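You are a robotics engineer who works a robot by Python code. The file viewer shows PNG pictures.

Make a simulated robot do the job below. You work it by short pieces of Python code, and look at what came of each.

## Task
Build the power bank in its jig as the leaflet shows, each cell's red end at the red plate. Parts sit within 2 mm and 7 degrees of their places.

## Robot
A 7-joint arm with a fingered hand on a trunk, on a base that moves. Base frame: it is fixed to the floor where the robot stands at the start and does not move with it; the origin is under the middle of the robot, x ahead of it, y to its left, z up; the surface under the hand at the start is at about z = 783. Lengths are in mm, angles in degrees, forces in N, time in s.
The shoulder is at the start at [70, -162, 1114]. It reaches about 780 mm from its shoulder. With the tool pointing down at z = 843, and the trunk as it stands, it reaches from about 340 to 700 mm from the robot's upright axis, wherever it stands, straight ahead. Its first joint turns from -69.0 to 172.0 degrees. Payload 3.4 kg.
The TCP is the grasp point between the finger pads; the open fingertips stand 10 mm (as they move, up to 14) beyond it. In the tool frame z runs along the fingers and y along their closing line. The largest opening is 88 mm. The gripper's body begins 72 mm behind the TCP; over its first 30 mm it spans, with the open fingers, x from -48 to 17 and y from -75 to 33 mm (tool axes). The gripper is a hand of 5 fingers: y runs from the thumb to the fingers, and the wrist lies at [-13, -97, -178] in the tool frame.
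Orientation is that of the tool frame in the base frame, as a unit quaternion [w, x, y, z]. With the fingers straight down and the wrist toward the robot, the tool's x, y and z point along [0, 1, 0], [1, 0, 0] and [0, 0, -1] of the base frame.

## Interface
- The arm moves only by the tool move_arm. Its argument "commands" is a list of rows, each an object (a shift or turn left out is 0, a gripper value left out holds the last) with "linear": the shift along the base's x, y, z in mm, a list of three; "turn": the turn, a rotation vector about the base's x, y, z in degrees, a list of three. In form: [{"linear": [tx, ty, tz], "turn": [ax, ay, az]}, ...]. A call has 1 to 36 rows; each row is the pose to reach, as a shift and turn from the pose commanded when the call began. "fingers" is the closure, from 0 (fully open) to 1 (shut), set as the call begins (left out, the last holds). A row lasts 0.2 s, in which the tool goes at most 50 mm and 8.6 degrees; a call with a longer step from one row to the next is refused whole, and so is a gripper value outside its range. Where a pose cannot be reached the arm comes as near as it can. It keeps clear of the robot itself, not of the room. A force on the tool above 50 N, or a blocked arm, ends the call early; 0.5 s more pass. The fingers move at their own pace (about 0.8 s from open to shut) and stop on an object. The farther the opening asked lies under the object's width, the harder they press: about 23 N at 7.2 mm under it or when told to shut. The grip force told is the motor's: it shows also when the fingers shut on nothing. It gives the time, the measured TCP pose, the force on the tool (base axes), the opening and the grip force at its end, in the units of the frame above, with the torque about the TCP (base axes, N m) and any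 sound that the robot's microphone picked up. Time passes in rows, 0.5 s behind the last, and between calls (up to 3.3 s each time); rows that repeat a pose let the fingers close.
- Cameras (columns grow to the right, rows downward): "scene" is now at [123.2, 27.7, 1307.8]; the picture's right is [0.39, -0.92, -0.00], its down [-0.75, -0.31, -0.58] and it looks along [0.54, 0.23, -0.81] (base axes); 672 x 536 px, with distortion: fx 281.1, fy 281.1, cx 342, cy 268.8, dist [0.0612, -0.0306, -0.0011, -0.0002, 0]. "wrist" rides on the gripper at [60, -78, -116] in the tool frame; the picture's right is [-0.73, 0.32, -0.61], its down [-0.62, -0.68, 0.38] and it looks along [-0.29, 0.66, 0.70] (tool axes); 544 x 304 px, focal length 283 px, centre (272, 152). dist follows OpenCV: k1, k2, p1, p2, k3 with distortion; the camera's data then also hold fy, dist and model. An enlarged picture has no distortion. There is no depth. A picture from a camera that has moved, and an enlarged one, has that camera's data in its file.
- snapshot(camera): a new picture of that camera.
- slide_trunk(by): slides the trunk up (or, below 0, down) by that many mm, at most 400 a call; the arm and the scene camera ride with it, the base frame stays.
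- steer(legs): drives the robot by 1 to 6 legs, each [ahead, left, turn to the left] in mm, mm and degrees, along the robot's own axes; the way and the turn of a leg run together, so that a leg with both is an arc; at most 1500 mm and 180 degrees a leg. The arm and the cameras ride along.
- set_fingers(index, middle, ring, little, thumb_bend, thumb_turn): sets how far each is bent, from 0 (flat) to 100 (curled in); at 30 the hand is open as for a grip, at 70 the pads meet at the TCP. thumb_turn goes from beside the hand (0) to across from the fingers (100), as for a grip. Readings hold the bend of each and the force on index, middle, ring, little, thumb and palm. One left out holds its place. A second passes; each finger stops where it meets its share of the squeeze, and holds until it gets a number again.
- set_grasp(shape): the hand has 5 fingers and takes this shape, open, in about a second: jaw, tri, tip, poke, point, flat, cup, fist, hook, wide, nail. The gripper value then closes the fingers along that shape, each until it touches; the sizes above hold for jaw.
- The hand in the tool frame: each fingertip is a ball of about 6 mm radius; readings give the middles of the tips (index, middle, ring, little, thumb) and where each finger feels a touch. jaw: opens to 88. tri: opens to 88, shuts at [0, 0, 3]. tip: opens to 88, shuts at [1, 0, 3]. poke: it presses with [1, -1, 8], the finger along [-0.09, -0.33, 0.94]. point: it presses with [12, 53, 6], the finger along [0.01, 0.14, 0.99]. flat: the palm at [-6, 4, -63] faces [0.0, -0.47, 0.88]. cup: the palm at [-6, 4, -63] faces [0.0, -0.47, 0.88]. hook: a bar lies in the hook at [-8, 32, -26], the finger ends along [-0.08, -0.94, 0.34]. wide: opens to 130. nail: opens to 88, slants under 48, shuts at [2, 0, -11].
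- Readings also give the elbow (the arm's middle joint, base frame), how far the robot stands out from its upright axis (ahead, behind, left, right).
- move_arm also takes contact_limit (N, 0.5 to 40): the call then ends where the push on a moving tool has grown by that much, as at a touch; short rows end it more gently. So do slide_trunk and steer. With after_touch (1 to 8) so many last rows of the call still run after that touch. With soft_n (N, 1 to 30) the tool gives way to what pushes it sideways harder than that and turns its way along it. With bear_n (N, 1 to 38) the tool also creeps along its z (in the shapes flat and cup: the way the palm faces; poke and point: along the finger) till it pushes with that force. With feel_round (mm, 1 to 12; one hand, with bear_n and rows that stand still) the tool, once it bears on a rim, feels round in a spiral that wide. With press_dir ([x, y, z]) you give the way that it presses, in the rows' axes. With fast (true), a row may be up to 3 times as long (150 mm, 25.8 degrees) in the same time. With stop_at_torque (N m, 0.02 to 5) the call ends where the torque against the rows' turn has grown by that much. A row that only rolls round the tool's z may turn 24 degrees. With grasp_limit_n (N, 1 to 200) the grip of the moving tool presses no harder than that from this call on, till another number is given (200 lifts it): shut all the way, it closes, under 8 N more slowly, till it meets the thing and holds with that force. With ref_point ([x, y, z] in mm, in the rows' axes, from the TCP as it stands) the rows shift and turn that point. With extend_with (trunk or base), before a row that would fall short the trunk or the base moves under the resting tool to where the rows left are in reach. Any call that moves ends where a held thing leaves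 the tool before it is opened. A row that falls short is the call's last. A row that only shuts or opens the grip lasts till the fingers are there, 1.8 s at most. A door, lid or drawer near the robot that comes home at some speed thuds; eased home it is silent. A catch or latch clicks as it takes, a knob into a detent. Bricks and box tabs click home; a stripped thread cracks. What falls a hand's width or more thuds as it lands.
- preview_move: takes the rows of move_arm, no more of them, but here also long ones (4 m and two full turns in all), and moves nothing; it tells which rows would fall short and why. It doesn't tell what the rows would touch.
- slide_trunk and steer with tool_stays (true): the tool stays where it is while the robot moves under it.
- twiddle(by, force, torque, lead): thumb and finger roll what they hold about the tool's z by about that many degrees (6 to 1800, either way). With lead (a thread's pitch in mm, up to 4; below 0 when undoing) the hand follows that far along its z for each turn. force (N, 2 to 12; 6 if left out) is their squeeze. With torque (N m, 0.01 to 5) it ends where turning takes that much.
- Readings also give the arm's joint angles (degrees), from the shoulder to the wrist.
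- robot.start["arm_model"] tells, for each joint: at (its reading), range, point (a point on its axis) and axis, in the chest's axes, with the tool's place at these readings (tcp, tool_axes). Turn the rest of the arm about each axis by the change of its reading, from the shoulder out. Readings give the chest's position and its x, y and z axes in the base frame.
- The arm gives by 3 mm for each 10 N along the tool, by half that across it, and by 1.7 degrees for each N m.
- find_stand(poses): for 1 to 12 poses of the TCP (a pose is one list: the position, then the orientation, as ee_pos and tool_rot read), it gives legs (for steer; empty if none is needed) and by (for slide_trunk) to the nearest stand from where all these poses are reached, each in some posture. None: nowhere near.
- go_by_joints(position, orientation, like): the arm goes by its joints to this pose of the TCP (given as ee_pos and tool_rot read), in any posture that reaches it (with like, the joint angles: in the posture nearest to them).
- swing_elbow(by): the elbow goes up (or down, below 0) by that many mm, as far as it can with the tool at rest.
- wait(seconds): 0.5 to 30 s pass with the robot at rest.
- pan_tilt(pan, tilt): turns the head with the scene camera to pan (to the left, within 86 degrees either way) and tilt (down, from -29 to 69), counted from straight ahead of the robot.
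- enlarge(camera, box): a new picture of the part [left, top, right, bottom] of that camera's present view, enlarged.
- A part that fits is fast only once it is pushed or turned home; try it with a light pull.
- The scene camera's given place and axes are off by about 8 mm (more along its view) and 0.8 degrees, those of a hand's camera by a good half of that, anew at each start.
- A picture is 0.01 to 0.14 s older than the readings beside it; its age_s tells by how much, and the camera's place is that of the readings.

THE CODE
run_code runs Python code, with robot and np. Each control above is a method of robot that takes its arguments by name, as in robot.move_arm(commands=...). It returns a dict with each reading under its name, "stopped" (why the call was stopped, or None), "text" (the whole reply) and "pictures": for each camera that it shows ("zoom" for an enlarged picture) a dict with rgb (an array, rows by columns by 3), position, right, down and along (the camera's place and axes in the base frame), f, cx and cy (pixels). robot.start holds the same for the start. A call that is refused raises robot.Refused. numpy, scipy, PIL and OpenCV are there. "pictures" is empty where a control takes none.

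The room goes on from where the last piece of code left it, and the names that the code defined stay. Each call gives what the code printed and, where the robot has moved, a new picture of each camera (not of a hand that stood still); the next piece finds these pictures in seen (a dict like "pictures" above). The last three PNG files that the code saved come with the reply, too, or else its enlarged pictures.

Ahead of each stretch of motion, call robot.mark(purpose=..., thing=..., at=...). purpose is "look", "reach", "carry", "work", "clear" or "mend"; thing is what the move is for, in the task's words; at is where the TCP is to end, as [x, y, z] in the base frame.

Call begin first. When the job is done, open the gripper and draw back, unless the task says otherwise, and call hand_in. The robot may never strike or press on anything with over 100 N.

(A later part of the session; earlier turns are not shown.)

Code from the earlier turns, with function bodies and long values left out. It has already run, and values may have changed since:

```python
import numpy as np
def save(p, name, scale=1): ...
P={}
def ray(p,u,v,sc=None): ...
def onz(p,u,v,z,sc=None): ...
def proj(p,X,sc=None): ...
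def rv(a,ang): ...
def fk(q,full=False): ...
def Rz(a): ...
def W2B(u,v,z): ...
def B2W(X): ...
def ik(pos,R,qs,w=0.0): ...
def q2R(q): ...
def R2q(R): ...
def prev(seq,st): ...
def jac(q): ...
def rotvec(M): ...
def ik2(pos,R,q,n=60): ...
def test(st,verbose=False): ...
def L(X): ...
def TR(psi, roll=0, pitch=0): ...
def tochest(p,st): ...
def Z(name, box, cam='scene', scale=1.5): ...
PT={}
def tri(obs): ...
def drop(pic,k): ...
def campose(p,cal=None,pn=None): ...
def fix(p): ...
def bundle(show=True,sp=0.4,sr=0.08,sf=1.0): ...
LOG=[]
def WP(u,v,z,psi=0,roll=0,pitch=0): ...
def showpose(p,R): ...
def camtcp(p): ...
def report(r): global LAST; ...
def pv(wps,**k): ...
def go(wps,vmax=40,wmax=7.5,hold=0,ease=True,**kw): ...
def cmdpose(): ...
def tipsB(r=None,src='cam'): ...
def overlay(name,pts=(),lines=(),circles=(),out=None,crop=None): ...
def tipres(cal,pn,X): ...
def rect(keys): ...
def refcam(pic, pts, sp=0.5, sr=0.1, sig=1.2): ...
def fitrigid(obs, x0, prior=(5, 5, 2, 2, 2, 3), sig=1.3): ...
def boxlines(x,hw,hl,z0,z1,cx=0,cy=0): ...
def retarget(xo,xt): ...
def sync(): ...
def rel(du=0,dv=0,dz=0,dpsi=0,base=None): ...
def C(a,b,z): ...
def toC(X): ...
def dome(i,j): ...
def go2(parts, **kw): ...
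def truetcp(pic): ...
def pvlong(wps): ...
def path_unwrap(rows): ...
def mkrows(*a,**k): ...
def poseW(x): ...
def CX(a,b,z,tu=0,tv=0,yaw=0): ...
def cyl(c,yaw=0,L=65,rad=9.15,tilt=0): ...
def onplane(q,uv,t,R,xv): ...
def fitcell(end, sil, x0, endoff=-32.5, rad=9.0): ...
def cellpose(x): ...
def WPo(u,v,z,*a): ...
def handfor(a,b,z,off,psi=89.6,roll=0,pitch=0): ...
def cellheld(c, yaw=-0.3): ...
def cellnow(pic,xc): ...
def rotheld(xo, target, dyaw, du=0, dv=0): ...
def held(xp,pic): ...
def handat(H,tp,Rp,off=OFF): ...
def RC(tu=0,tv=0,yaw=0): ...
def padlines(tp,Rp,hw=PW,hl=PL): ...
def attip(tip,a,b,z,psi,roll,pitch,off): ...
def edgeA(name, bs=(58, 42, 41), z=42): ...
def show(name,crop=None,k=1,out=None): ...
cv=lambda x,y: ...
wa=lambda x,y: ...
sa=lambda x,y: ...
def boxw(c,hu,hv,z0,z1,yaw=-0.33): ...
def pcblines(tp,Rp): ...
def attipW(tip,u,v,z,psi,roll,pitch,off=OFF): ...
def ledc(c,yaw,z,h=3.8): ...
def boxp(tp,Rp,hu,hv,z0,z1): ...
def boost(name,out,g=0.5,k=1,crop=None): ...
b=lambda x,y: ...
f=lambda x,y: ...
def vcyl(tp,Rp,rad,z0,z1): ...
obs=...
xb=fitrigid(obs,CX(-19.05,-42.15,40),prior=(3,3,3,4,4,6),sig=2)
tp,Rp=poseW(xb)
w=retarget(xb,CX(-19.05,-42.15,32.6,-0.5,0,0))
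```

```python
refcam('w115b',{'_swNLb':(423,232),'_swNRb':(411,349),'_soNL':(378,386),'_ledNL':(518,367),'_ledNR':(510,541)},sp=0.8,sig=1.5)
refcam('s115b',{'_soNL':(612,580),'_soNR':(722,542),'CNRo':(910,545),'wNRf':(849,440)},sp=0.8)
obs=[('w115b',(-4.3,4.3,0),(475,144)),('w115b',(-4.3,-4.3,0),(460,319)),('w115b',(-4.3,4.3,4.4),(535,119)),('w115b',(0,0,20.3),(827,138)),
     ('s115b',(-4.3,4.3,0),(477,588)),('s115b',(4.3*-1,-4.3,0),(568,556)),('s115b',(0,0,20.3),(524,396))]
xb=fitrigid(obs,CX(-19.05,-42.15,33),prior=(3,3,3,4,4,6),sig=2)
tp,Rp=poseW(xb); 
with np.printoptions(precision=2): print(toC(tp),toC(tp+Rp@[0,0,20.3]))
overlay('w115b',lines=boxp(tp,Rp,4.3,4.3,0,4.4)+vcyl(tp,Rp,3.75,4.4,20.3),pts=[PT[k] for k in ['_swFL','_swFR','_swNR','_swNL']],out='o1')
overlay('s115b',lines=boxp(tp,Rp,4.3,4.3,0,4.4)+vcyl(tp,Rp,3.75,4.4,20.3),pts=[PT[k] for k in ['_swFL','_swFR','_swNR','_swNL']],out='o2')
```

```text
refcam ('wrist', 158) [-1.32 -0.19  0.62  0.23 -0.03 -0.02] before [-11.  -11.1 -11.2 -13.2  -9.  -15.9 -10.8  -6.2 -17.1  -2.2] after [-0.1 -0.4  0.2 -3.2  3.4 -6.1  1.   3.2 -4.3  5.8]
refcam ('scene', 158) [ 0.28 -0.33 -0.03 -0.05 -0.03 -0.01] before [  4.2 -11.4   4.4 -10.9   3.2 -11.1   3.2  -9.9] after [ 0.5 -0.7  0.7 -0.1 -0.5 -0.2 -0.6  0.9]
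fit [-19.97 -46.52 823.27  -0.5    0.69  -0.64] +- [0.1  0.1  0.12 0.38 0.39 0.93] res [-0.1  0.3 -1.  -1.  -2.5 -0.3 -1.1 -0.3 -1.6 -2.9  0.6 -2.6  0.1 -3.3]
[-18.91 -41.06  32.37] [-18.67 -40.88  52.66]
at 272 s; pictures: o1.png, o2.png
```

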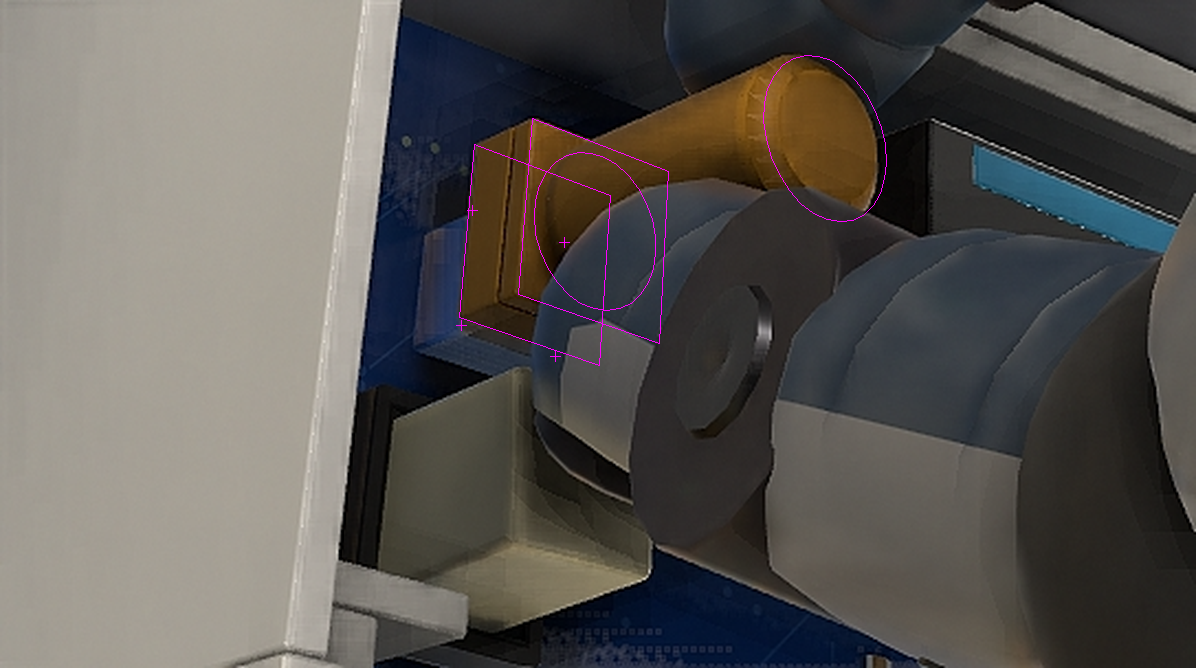

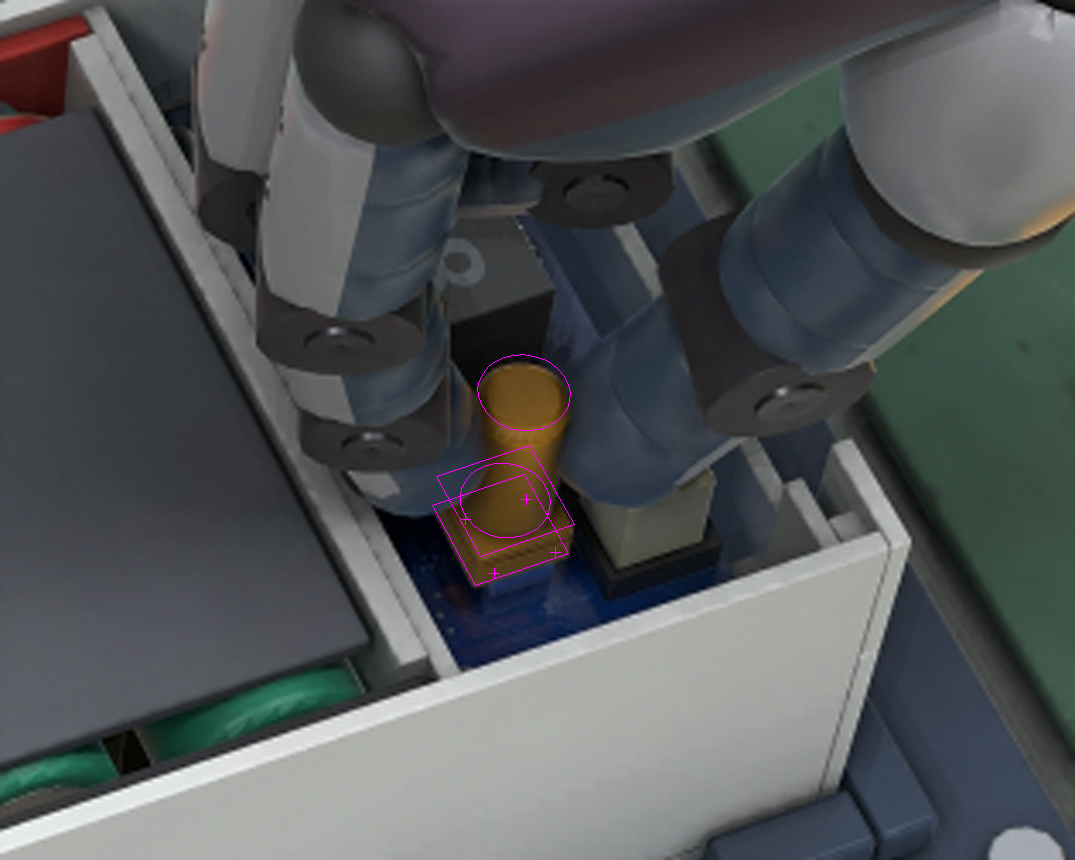

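```python
r=go2([([rel(-0.1,-1.2,-0.5)],dict(vmax=1,wmax=2,ease=False,hold=1))],contact_limit=2.5)
Z('w116b',[228,205,282,262],'wrist',2.2)
Z('s116b',[372,258,389,273],'scene',1.6)
boost('w116b','o1',0.6,2,(300,100,700,500))
```

```text
t 272.4 stopped: None
 cmd  [-19.9 -47.1 841.1  72.3  -3.2  -4.8]
 read [-19.8 -46.4 842.3  72.1  -3.1  -5. ]
 cam  [-19.8 -47.9 840.8  72.   -3.3  -5. ]
 F(work) [0.  0.  0.7] gap 4.4 grip 3.3 ff [2.9, 0.1, 0.0, 0.1, 3.7, 0.0] q [85.7, 72.1, -106.4, 117.3, 109.0, -37.8, -50.3] chest z 1113.1
 tips [[0.7, 8.1, 4.0], [-6.8, -2.7, -45.1], [-20.7, -3.9, -51.1], [-29.6, -5.8, -55.9], [0.8, -10.0, 2.6]]
 > touch: [[0.6, 4.1, 3.1], -, -, -, [1.7, -5.9, 4.3]]
 > joints allow a turn about the tool's z of: [20.0, -170.0]
at 273 s; pictures: scene, wrist, w116b.png, s116b.png, o1.png
```

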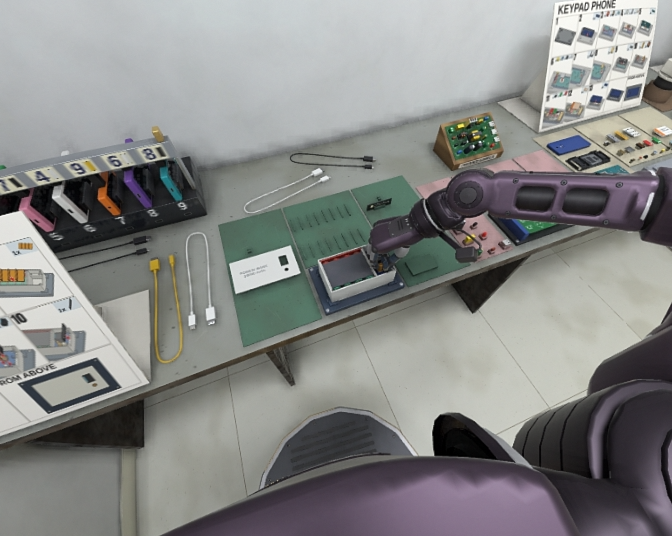

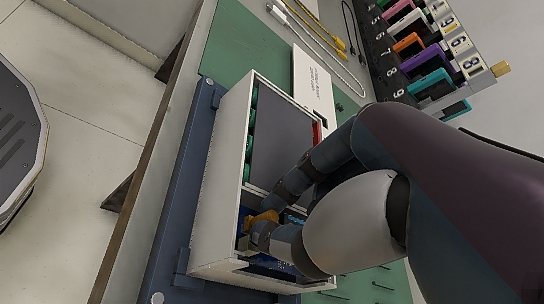

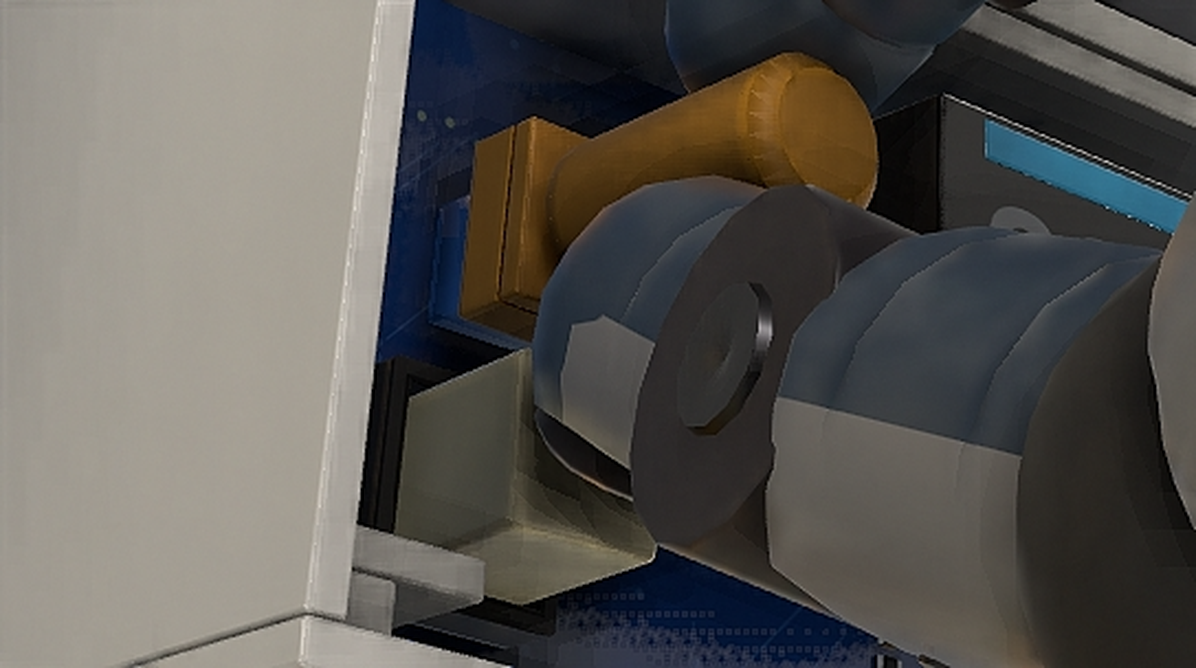

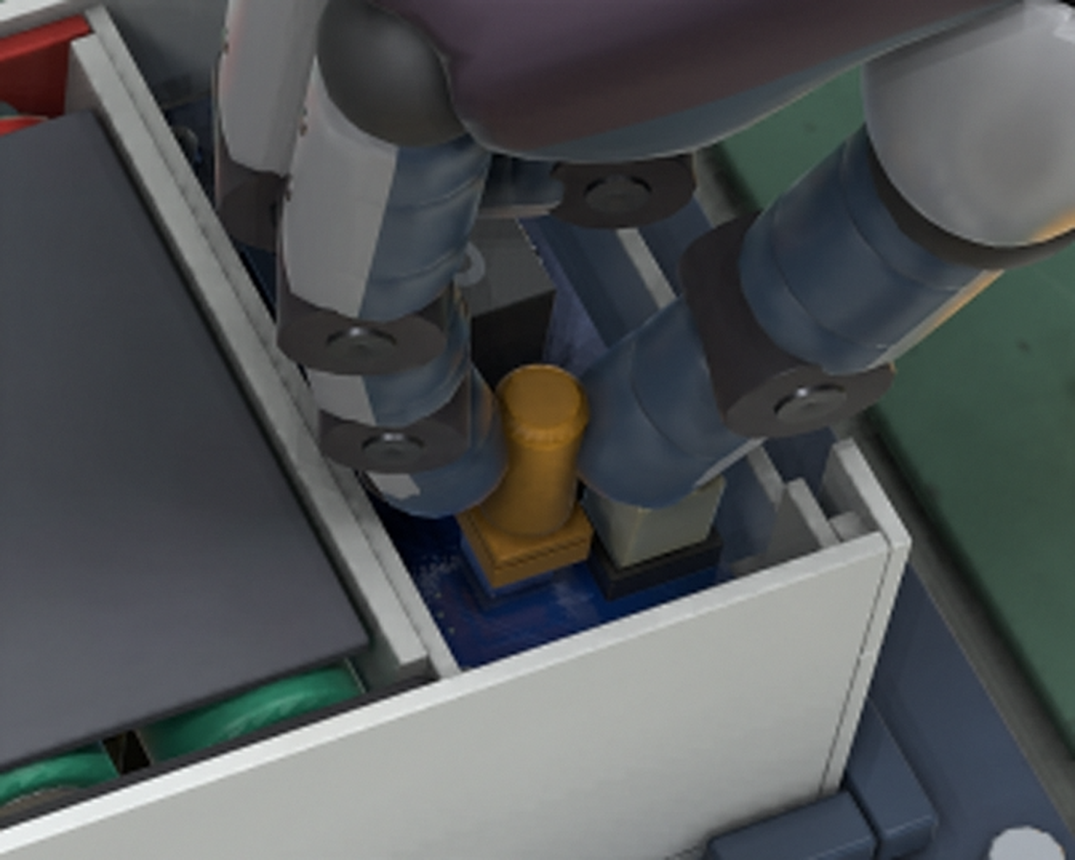

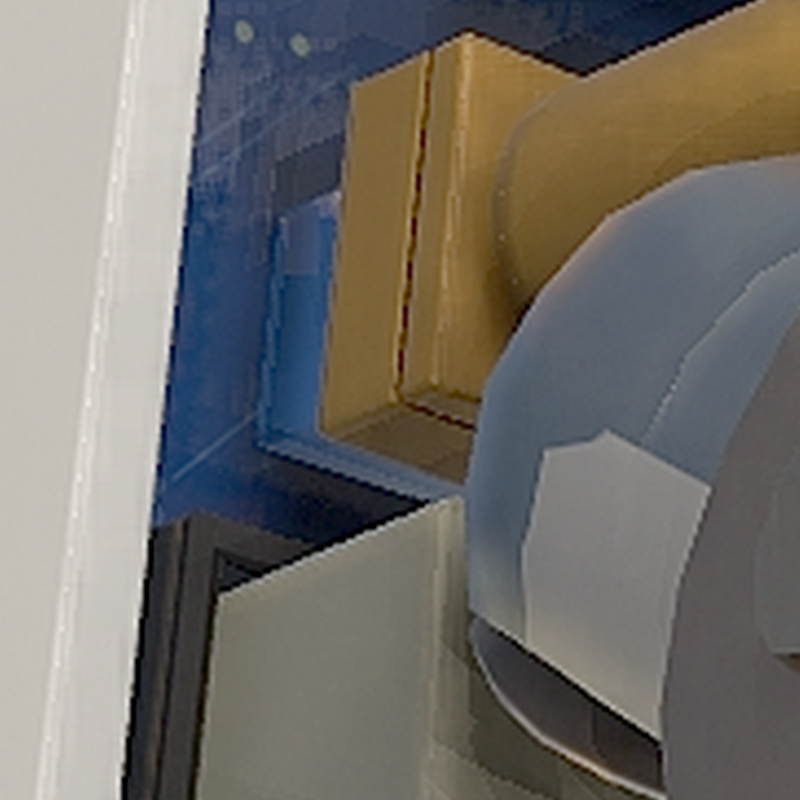

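```python
PT['_dNL']=onz(fix(P['w115b']),932,120,C(0,0,46.5)[2]); print(toC(PT['_dNL']))
refcam('w116b',{'_swNLb':(438,206),'_swNRb':(427,323),'_soNL':(393,356),'_dNL':(944,95)},sp=0.8,sig=1.5)
refcam('s116b',{'_soNL':(612,580),'_soNR':(722,542),'CNRo':(910,545),'wNRf':(849,440)},sp=0.8)
obs=[('w116b',(-4.3,4.3,0),(475,142)),('w116b',(-4.3,-4.3,0),(460,318)),('w116b',(-4.3,4.3,4.4),(535,116)),('w116b',(0,0,20.3),(828,135)),
     ('s116b',(-4.3,4.3,0),(496,588)),('s116b',(4.3*-1,-4.3,0),(588,557)),('s116b',(0,0,20.3),(543,396))]
xb=fitrigid(obs,CX(-19.05,-42.15,32),prior=(3,3,3,4,4,6),sig=2)
tp,Rp=poseW(xb); 
with np.printoptions(precision=2): print(toC(tp),toC(tp+Rp@[0,0,20.3]))
t,R=truetcp('w116b'); print('tcp',toC(t),'thumb',toC(t+R@[0.5,-9.4,2.2]),'index',toC(t+R@[0.7,8.1,4.0]))
overlay('w116b',lines=boxp(tp,Rp,4.3,4.3,0,4.4)+vcyl(tp,Rp,3.75,4.4,20.3),pts=[PT[k] for k in ['_swFL','_swFR','_swNR','_swNL','_ledNL','_ledNR']],out='o1')
overlay('s116b',lines=boxp(tp,Rp,4.3,4.3,0,4.4)+vcyl(tp,Rp,3.75,4.4,20.3),pts=[PT[k] for k in ['_swFL','_swFR','_swNR','_swNL','_ledNL','_ledNR']],out='o2')
```

```text
[ -6.2 -34.4  46.5]
refcam ('wrist', 159) [-0.02  0.35  0.82  0.07  0.02 -0.05] before [  6.7 -11.6   6.2 -14.6  11.1 -14.2  11.8 -10.5] after [-1.9  1.1 -2.4 -1.9  2.3 -1.   1.9  1.8]
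refcam ('scene', 159) [ 0.28 -0.35 -0.01 -0.06 -0.04 -0.01] before [  4.6 -12.2   4.8 -11.6   3.7 -11.9   3.6 -10.7] after [ 0.4 -0.7  0.7 -0.1 -0.5 -0.2 -0.6  0.9]
fit [-20.76 -47.93 823.45  -0.81   0.37  -0.89] +- [0.1  0.1  0.12 0.37 0.39 0.92] res [ 0.1  0.2 -1.2 -0.7 -2.   0.1  0.4 -0.3 -1.4 -1.7  0.1 -2.4  0.6 -0.9]
[-19.69 -42.48  32.55] [-19.56 -42.19  52.85]
tcp [-18.9 -42.1  50.8] thumb [-22.  -50.7  47.7] index [-16.8 -33.9  47.5]
at 273 s; pictures: o1.png, o2.png
```

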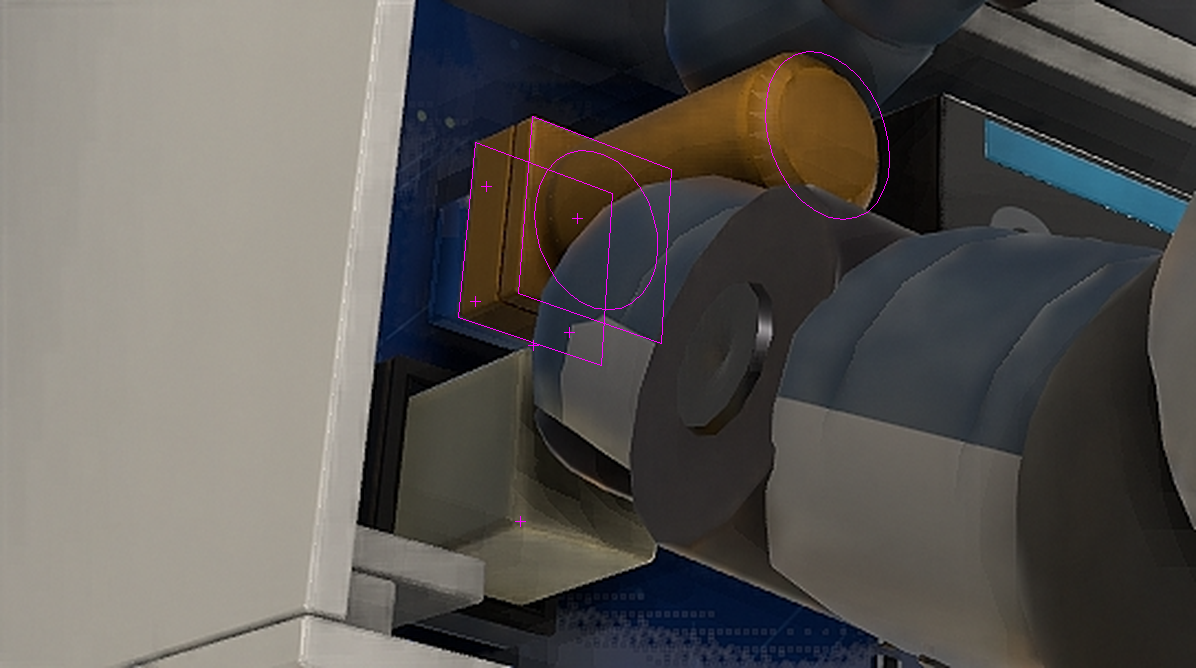

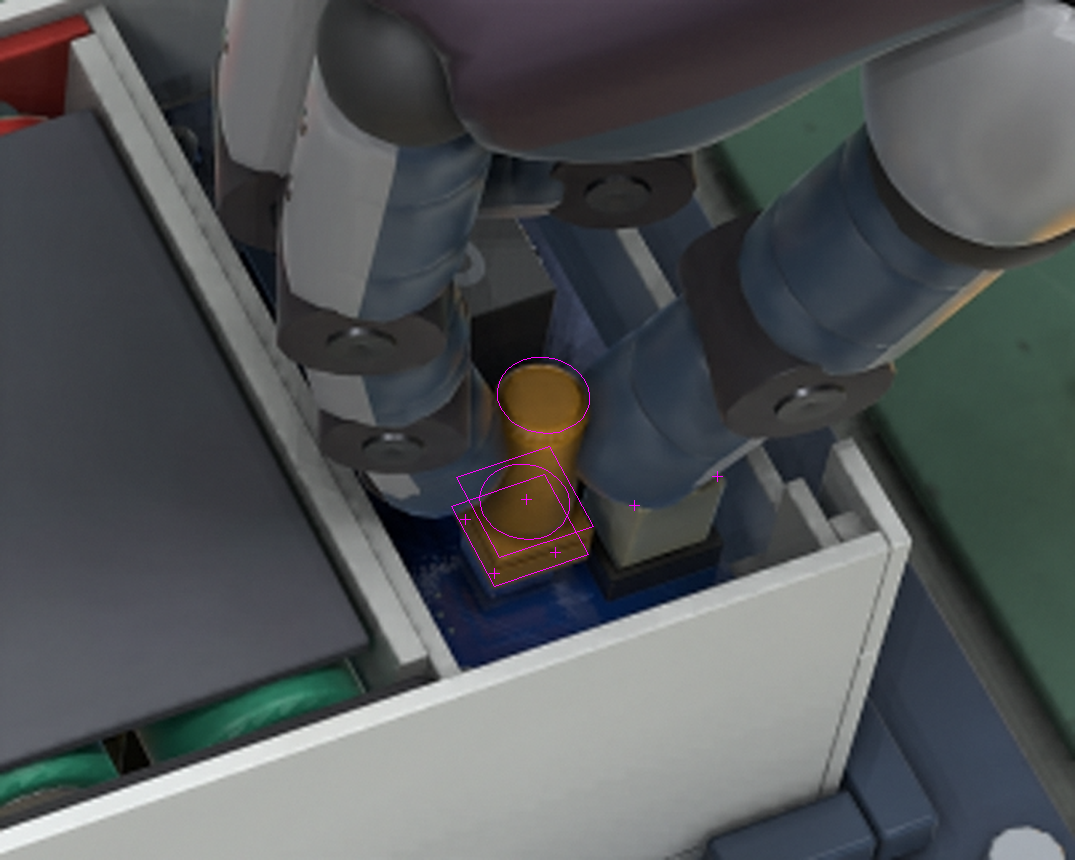

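```python
r=go2([([rel(0.55,0.3,0.1)],dict(vmax=0.5,wmax=2,ease=False,hold=1))],contact_limit=2.5)
Z('w117b',[228,205,282,262],'wrist',2.2)
Z('s117b',[372,258,389,273],'scene',1.6)
boost('w117b','o1',0.6,2,(300,100,700,500))
```

```text
t 273.3 stopped: None
 cmd  [-19.4 -46.8 841.2  72.3  -3.2  -4.8]
 read [-19.9 -45.6 843.1  72.1  -3.1  -5. ]
 cam  [-18.5 -47.7 842.1  72.1  -3.2  -5.1]
 F(work) [-0.2  0.3  1.4] gap 4.4 grip 3.4 ff [2.8, 0.0, 0.0, 0.1, 4.1, 0.0] q [85.7, 71.9, -106.3, 117.1, 109.1, -37.9, -50.5] chest z 1113.1
 tips [[0.7, 8.1, 4.0], [-6.8, -2.7, -45.1], [-20.7, -3.9, -51.1], [-29.6, -5.8, -55.9], [0.8, -10.0, 2.6]]
 > touch: [[1.3, 4.1, 3.0], -, -, -, [2.1, -5.5, 6.0]]
 > joints allow a turn about the tool's z of: [20.0, -170.0]
at 273 s; pictures: scene, wrist, w117b.png, s117b.png, o1.png
```

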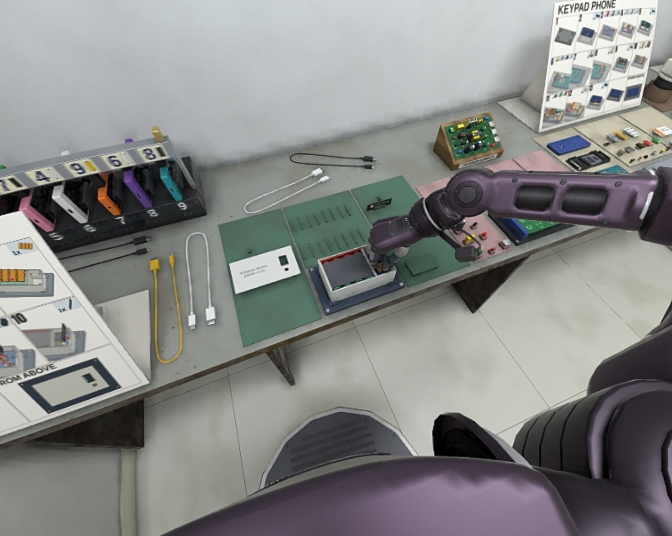

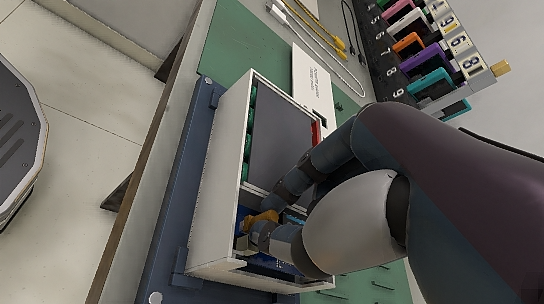

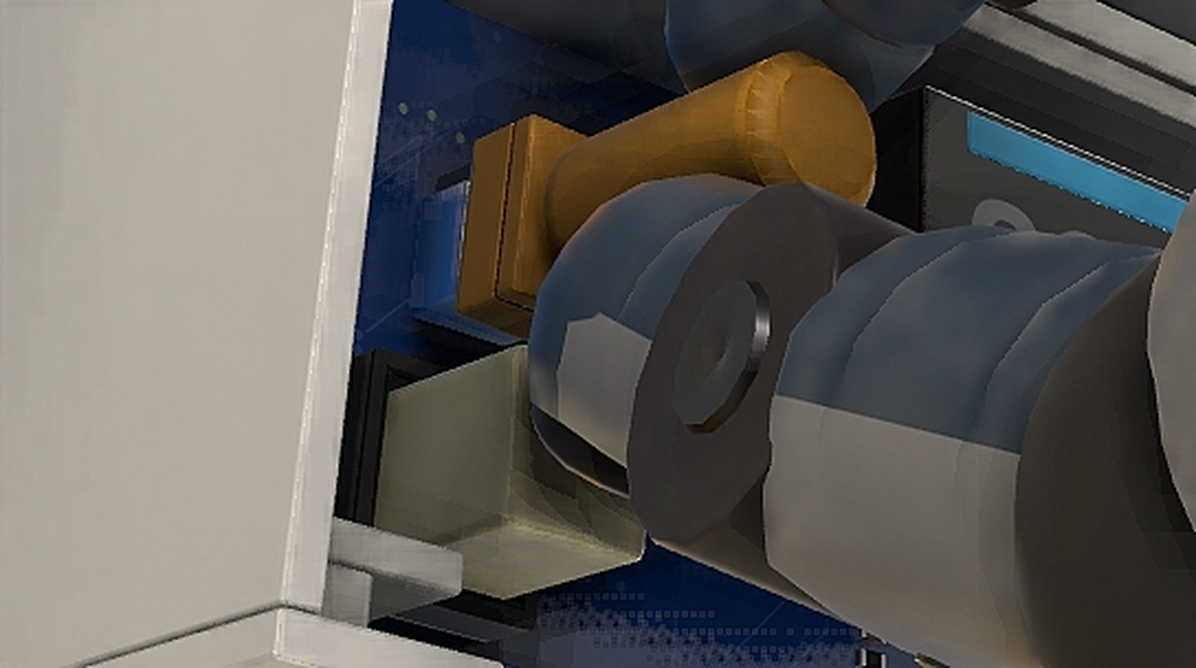

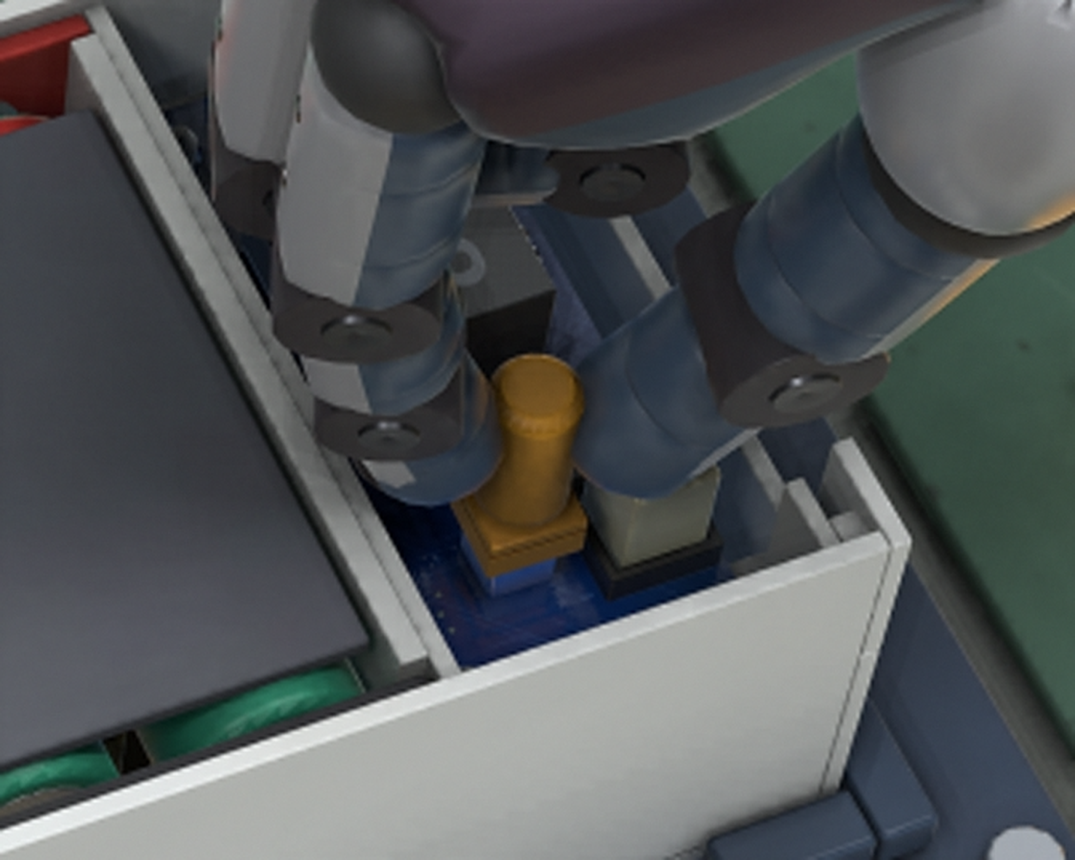

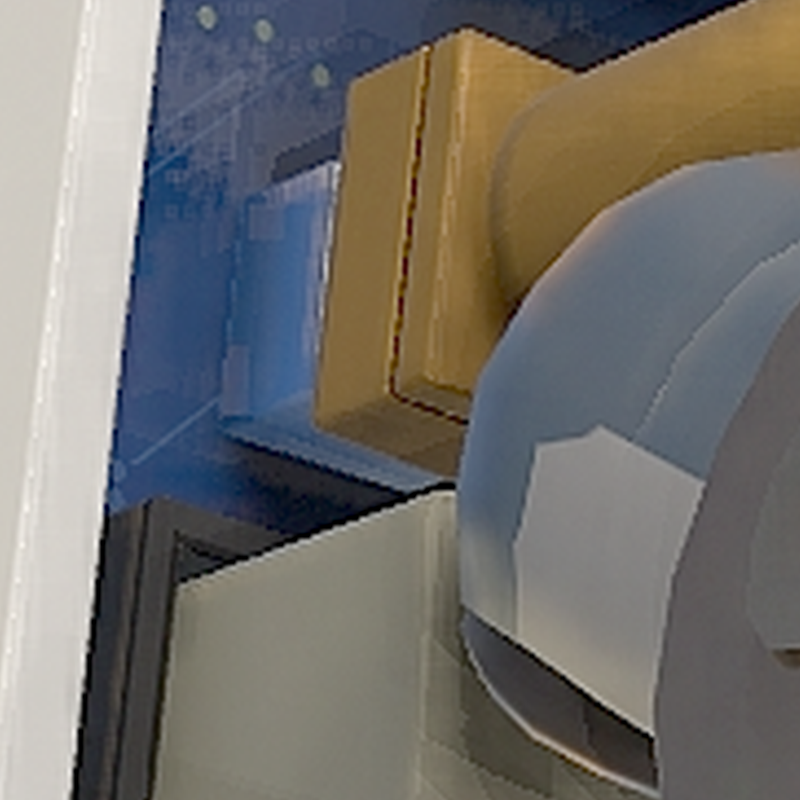

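```python
refcam('w117b',{'_swNLb':(421,198),'_swNRb':(410,315),'_soNL':(374,348),'_dNL':(925,87)},sp=0.8,sig=1.5)
refcam('s117b',{'_soNL':(612,580),'_soNR':(722,542),'CNRo':(910,545),'wNRf':(849,440)},sp=0.8)
obs=[('w117b',(-4.3,4.3,0),(473,141)),('w117b',(-4.3,-4.3,0),(457,315)),('w117b',(-4.3,4.3,4.4),(533,114)),('w117b',(0,0,20.3),(826,134)),
     ('s117b',(-4.3,4.3,0),(490,577)),('s117b',(4.3*-1,-4.3,0),(583,546)),('s117b',(0,0,20.3),(538,385))]
xb=fitrigid(obs,CX(-19.05,-42.15,32),prior=(3,3,3,4,4,6),sig=2)
tp,Rp=poseW(xb); 
with np.printoptions(precision=2): print(toC(tp),toC(tp+Rp@[0,0,20.3]))
t,R=truetcp('w117b'); print('tcp',toC(t),'thumb',toC(t+R@[0.5,-9.4,2.2]),'index',toC(t+R@[0.7,8.1,4.0]))
tq,Rq=poseW(CX(-19.05,-42.15,toC(tp)[2]))
overlay('w117b',lines=boxp(tq,Rq,4.3,4.3,0,4.4),pts=[PT[k] for k in ['_swFL','_swFR','_swNR','_swNL','_swNLb','_swNRb']],out='o1')
overlay('s117b',lines=boxp(tq,Rq,4.3,4.3,0,4.4),pts=[PT[k] for k in ['_swFL','_swFR','_swNR','_swNL','_swNLb','_swNRb']],out='o2')
```

```text
refcam ('wrist', 160) [-0.77  0.    0.31  0.07  0.08 -0.08] before [-14.1  -0.3 -15.5  -3.3 -10.3  -3.   -7.    1.2] after [-2.2  1.5 -3.1 -2.   2.7 -1.7  2.5  2.4]
refcam ('scene', 160) [ 0.27 -0.36 -0.02 -0.06 -0.03 -0.02] before [  5.1 -11.8   5.3 -11.2   4.1 -11.4   4.1 -10.2] after [ 0.5 -0.7  0.7 -0.1 -0.5 -0.2 -0.6  0.9]
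fit [-19.78 -47.97 823.43  -0.82   0.77  -1.09] +- [0.1  0.1  0.12 0.37 0.39 0.92] res [ 0.8 -0.4 -0.1 -0.6 -1.3  0.8 -0.1 -0.1 -0.3 -0.3  0.3 -0.6 -0.1 -0.5]
[-18.71 -42.51  32.53] [-18.44 -42.22  52.83]
tcp [-18.2 -42.5  51.4] thumb [-21.4 -51.1  48.4] index [-16.2 -34.3  48.1]
at 273 s; pictures: o1.png, o2.png
```

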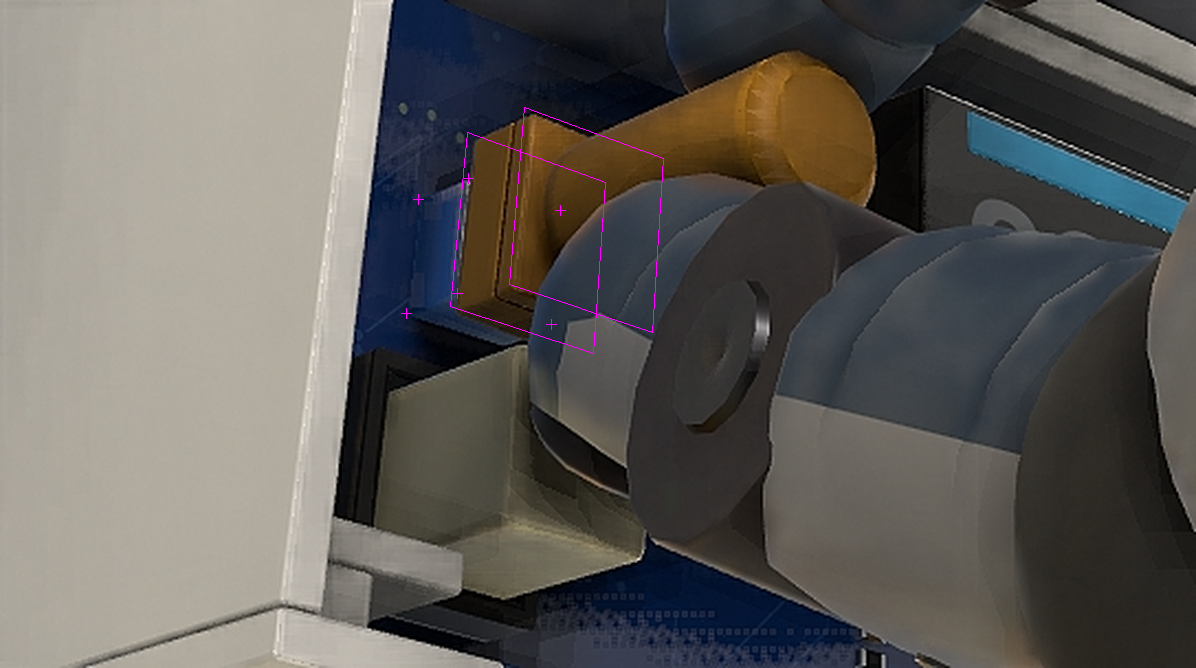

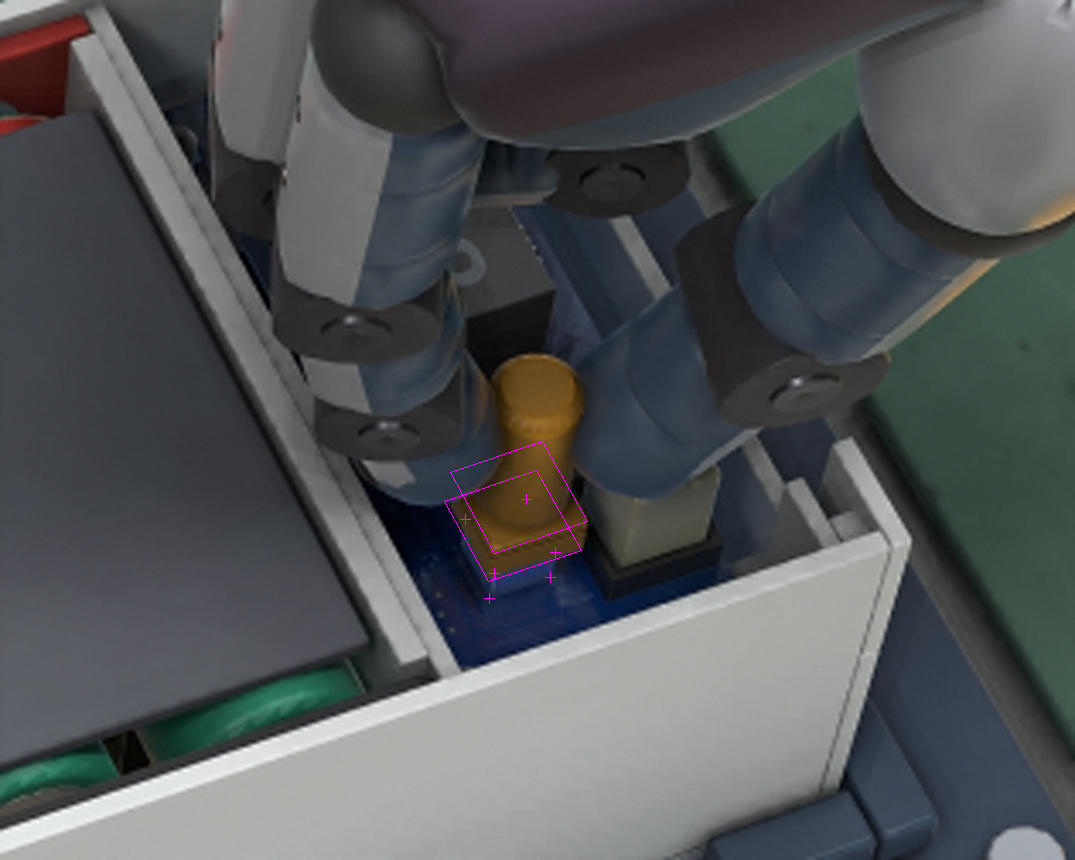

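```python
for a,b in zip(LOG[:-1],LOG[1:]):
    if np.linalg.norm(a['cmd'][0]-b['cmd'][0])<0.05:
        with np.printoptions(precision=2): print(b['pid'],'read',b['read'][0]-a['read'][0],'cam',b['cam'][0]-a['cam'][0],'q',np.array(b['q'])-np.array(a['q']))
```

```text
5 read [-0.5  0.2  0. ] cam [-0.49  0.2   0.04] q [ 0.   0.   0.   0.   0.1  0.1 -0.1]
12 read [-0.5 -0.5 -0.1] cam [-1.91 -0.57  0.55] q [ 0.   0.1  0.   0.3 -0.2  0.   0.1]
15 read [ 0.2 -0.1  0.2] cam [ 0.23 -0.08  0.1 ] q [0.1 0.  0.  0.  0.  0.  0. ]
21 read [ 0.   0.3 -0.1] cam [-0.08  0.39 -0.04] q [0.  0.1 0.  0.  0.  0.1 0. ]
28 read [-0.5  0.4  0.2] cam [0.08 1.51 2.07] q [ 0.1  0.2  0.   0.4 -0.3 -0.1  0.2]
33 read [0.  0.5 0.1] cam [0.04 0.47 0.11] q [0. 0. 0. 0. 0. 0. 0.]
36 read [ 0.8  0.7 -4.1] cam [-1.1  -1.19 -2.13] q [-0.1 -0.2 -0.3  0.  -0.3  0.1  0.2]
44 read [0.1 0.2 0.4] cam [0.13 0.2  0.42] q [0.  0.  0.  0.1 0.  0.  0.1]
51 read [-0.1 -0.1 -0.4] cam [-0.1  -0.07 -0.38] q [0. 0. 0. 0. 0. 0. 0.]
54 read [ 0.   0.4 -0.4] cam [-0.04  0.3  -0.35] q [0.  0.  0.  0.  0.  0.1 0. ]
58 read [-0.2  0.   0.3] cam [-0.19 -0.04  0.27] q [0.1 0.1 0.  0.1 0.  0.  0. ]
64 read [-0.2  0.5 -0.3] cam [ 0.78 -0.43 -1.51] q [ 0.   0.  -0.1  0.1 -0.2  0.1  0.2]
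68 read [ 0.3 -0.1 -0.2] cam [ 0.32 -0.01 -0.19] q [ 0.  -0.1  0.   0.   0.   0.1  0. ]
69 read [0. 0. 0.] cam [ 0.03 -0.03 -0.1 ] q [0. 0. 0. 0. 0. 0. 0.]
80 read [0.1 0.1 0.3] cam [0.13 0.   0.23] q [ 0.   0.  -0.1  0.1  0.   0.   0. ]
86 read [-0.1 -0.1  0.1] cam [-0.11 -0.05  0.16] q [ 0.   0.   0.   0.1 -0.1  0.   0. ]
89 read [ 0.  -0.1  0.2] cam [-0.03 -0.12  0.16] q [0.1 0.  0.  0.  0.  0.  0.1]
92 read [-2.  -0.1  1. ] cam [ 1.14 -0.02  0.23] q [0.  0.1 0.  0.  0.  0.  0. ]
103 read [0.2 0.7 0.5] cam [-0.26 -0.49 -0.43] q [ 0.   0.  -0.1 -0.1  0.1  0.1 -0.1]
107 read [0.  0.  0.1] cam [-0.01 -0.09  0.09] q [ 0.   0.   0.   0.   0.  -0.1  0. ]
120 read [0.1 0.1 0.1] cam [-0.02  0.08  0.1 ] q [ 0.   0.1  0.1  0.1 -0.1  0.   0.1]
142 read [ 0.   0.1 -0.2] cam [-0.03  0.18 -0.26] q [ 0.  -0.1  0.   0.   0.   0.   0. ]
156 read [-0.2  0.2  0.3] cam [-0.2   0.22  0.31] q [0.  0.  0.  0.1 0.  0.1 0.1]
at 273 s; pictures: none, as the robot has not moved
```

```python
r=robot.move_arm(commands=[{'linear':[0,0,0]}]*2,fingers=0.89); report(r)
Z('w118b',[228,205,282,262],'wrist',2.2)
Z('s118b',[372,258,389,273],'scene',1.6)
```

```text
t 274.6 stopped: None
 cmd  [-19.4 -46.8 841.2  72.3  -3.2  -4.8]
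 read [-19.7 -45.8 843.2  72.1  -3.1  -5. ]
 cam  [-18.4 -47.7 842.2  72.1  -3.2  -5.1]
 F(work) [-0.2 -0.4  1.1] gap 9.5 grip 0.0 ff [0.4, 0.0, 0.1, 0.1, 1.0, 0.1] q [85.7, 71.9, -106.3, 117.1, 109.1, -37.9, -50.5] chest z 1113.1
 tips [[0.7, 10.0, 3.7], [-6.8, -2.7, -45.1], [-20.7, -3.9, -51.1], [-29.6, -5.8, -55.9], [0.8, -11.6, 1.7]]
 > mean force: [0.15, 0.08, 1.46]
 > touch: [[3.9, 13.0, 8.8], -, -, -, [4.1, -14.4, 10.3]]
 > joints allow a turn about the tool's z of: [20.0, -170.0]
at 275 s; pictures: scene, wrist, w118b.png, s118b.png
```

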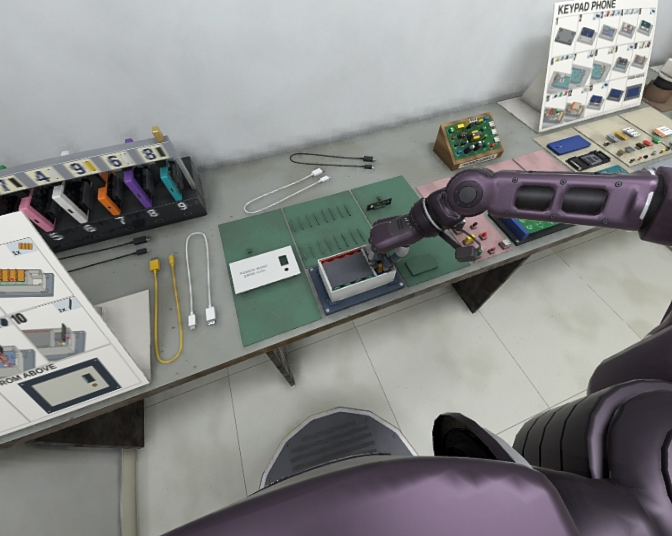

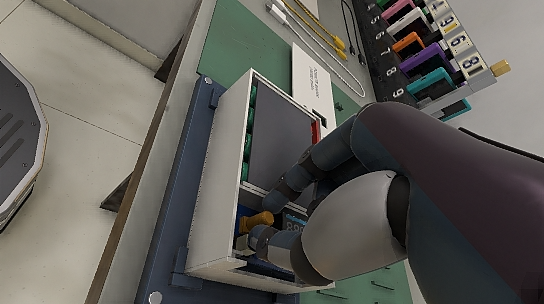

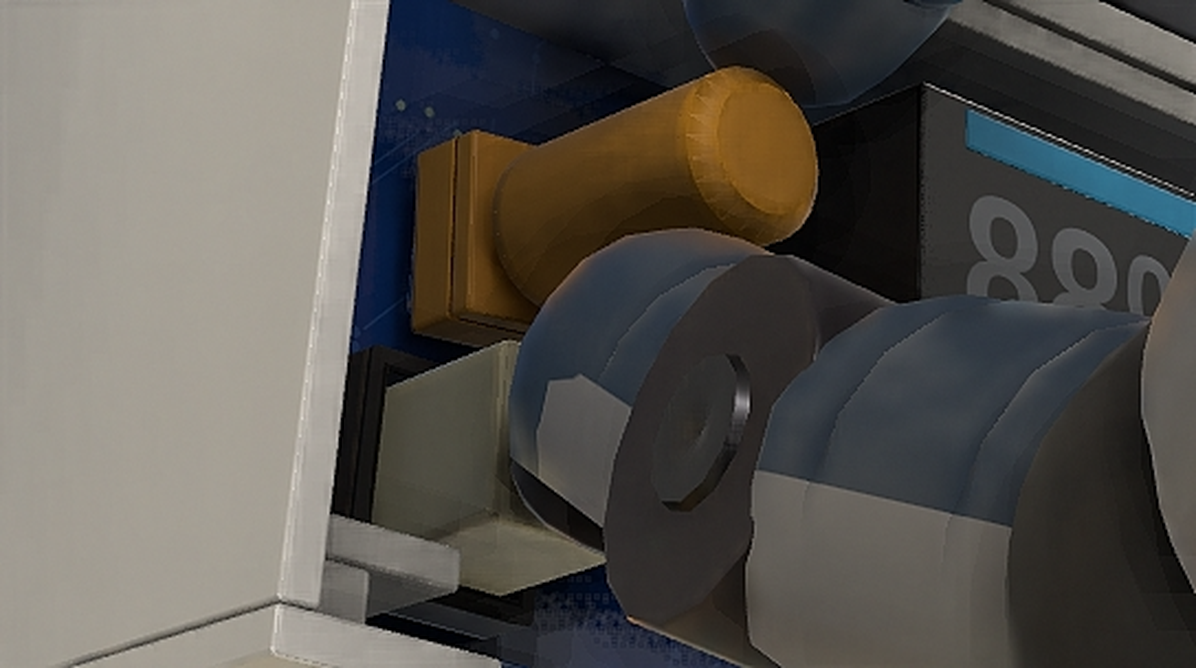

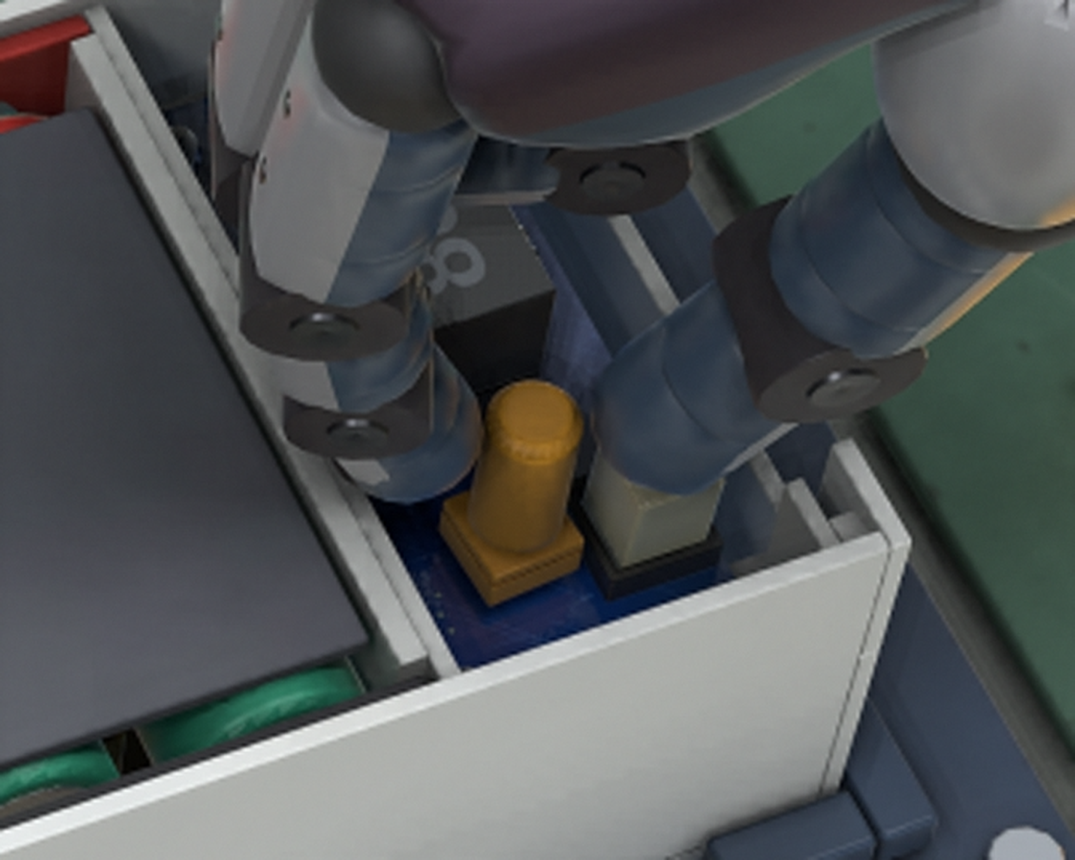

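```python
refcam('w118b',{'_soNL':(372,347),'_dNL':(923,84)},sp=0.8,sig=1.5)
refcam('s118b',{'_soNL':(612,580),'_soNR':(722,542),'CNRo':(910,545),'wNRf':(849,440)},sp=0.8)
obs=[('w118b',(-4.3,4.3,0),(418,154)),('w118b',(-4.3,-4.3,0),(412,331)),('w118b',(-4.3,4.3,4.4),(477,130)),('w118b',(0,0,20.3),(764,150)),
     ('s118b',(-4.3,4.3,0),(491,607)),('s118b',(4.3*-1,-4.3,0),(579,566)),('s118b',(4.3,4.3,4.4),(441,504)),('s118b',(0,0,20.3),(535,412))]
xb=fitrigid(obs,CX(-19.05,-42.15,28),prior=(3,3,3,4,4,10),sig=2)
tp,Rp=poseW(xb); 
with np.printoptions(precision=2): print(toC(tp),toC(tp+Rp@[0,0,20.3]))
overlay('w118b',lines=boxp(tp,Rp,4.3,4.3,0,4.4)+vcyl(tp,Rp,3.75,4.4,20.3),pts=[PT[k] for k in ['_swFL','_swFR','_swNR','_swNL','_swNLb','_swNRb']],out='o1')
overlay('s118b',lines=boxp(tp,Rp,4.3,4.3,0,4.4)+vcyl(tp,Rp,3.75,4.4,20.3),pts=[PT[k] for k in ['_swFL','_swFR','_swNR','_swNL','_swNLb','_swNRb']],out='o2')
```

```text
refcam ('wrist', 161) [-0.34  0.08 -0.28  0.07  0.04 -0.1 ] before [-11.9  -2.3  -8.4   3.8] after [-1.1 -2.4  1.1  2.5]
refcam ('scene', 161) [ 0.29 -0.35 -0.01 -0.06 -0.04 -0.01] before [  4.4 -12.3   4.6 -11.7   3.4 -11.9   3.4 -10.7] after [ 0.4 -0.7  0.7 -0.1 -0.5 -0.2 -0.6  0.9]
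fit [-19.99 -47.5  820.09   0.56   0.34   5.45] +- [0.09 0.08 0.12 0.36 0.38 0.82] res [-2.  -1.  -0.5  0.7 -5.1 -0.5  1.6 -0.6 -1.6 -3.1 -2.3 -1.   1.2 -5.1  0.4 -1.3]
[-18.92 -42.04  29.19] [-18.8  -42.24  49.48]
at 275 s; pictures: o1.png, o2.png
```

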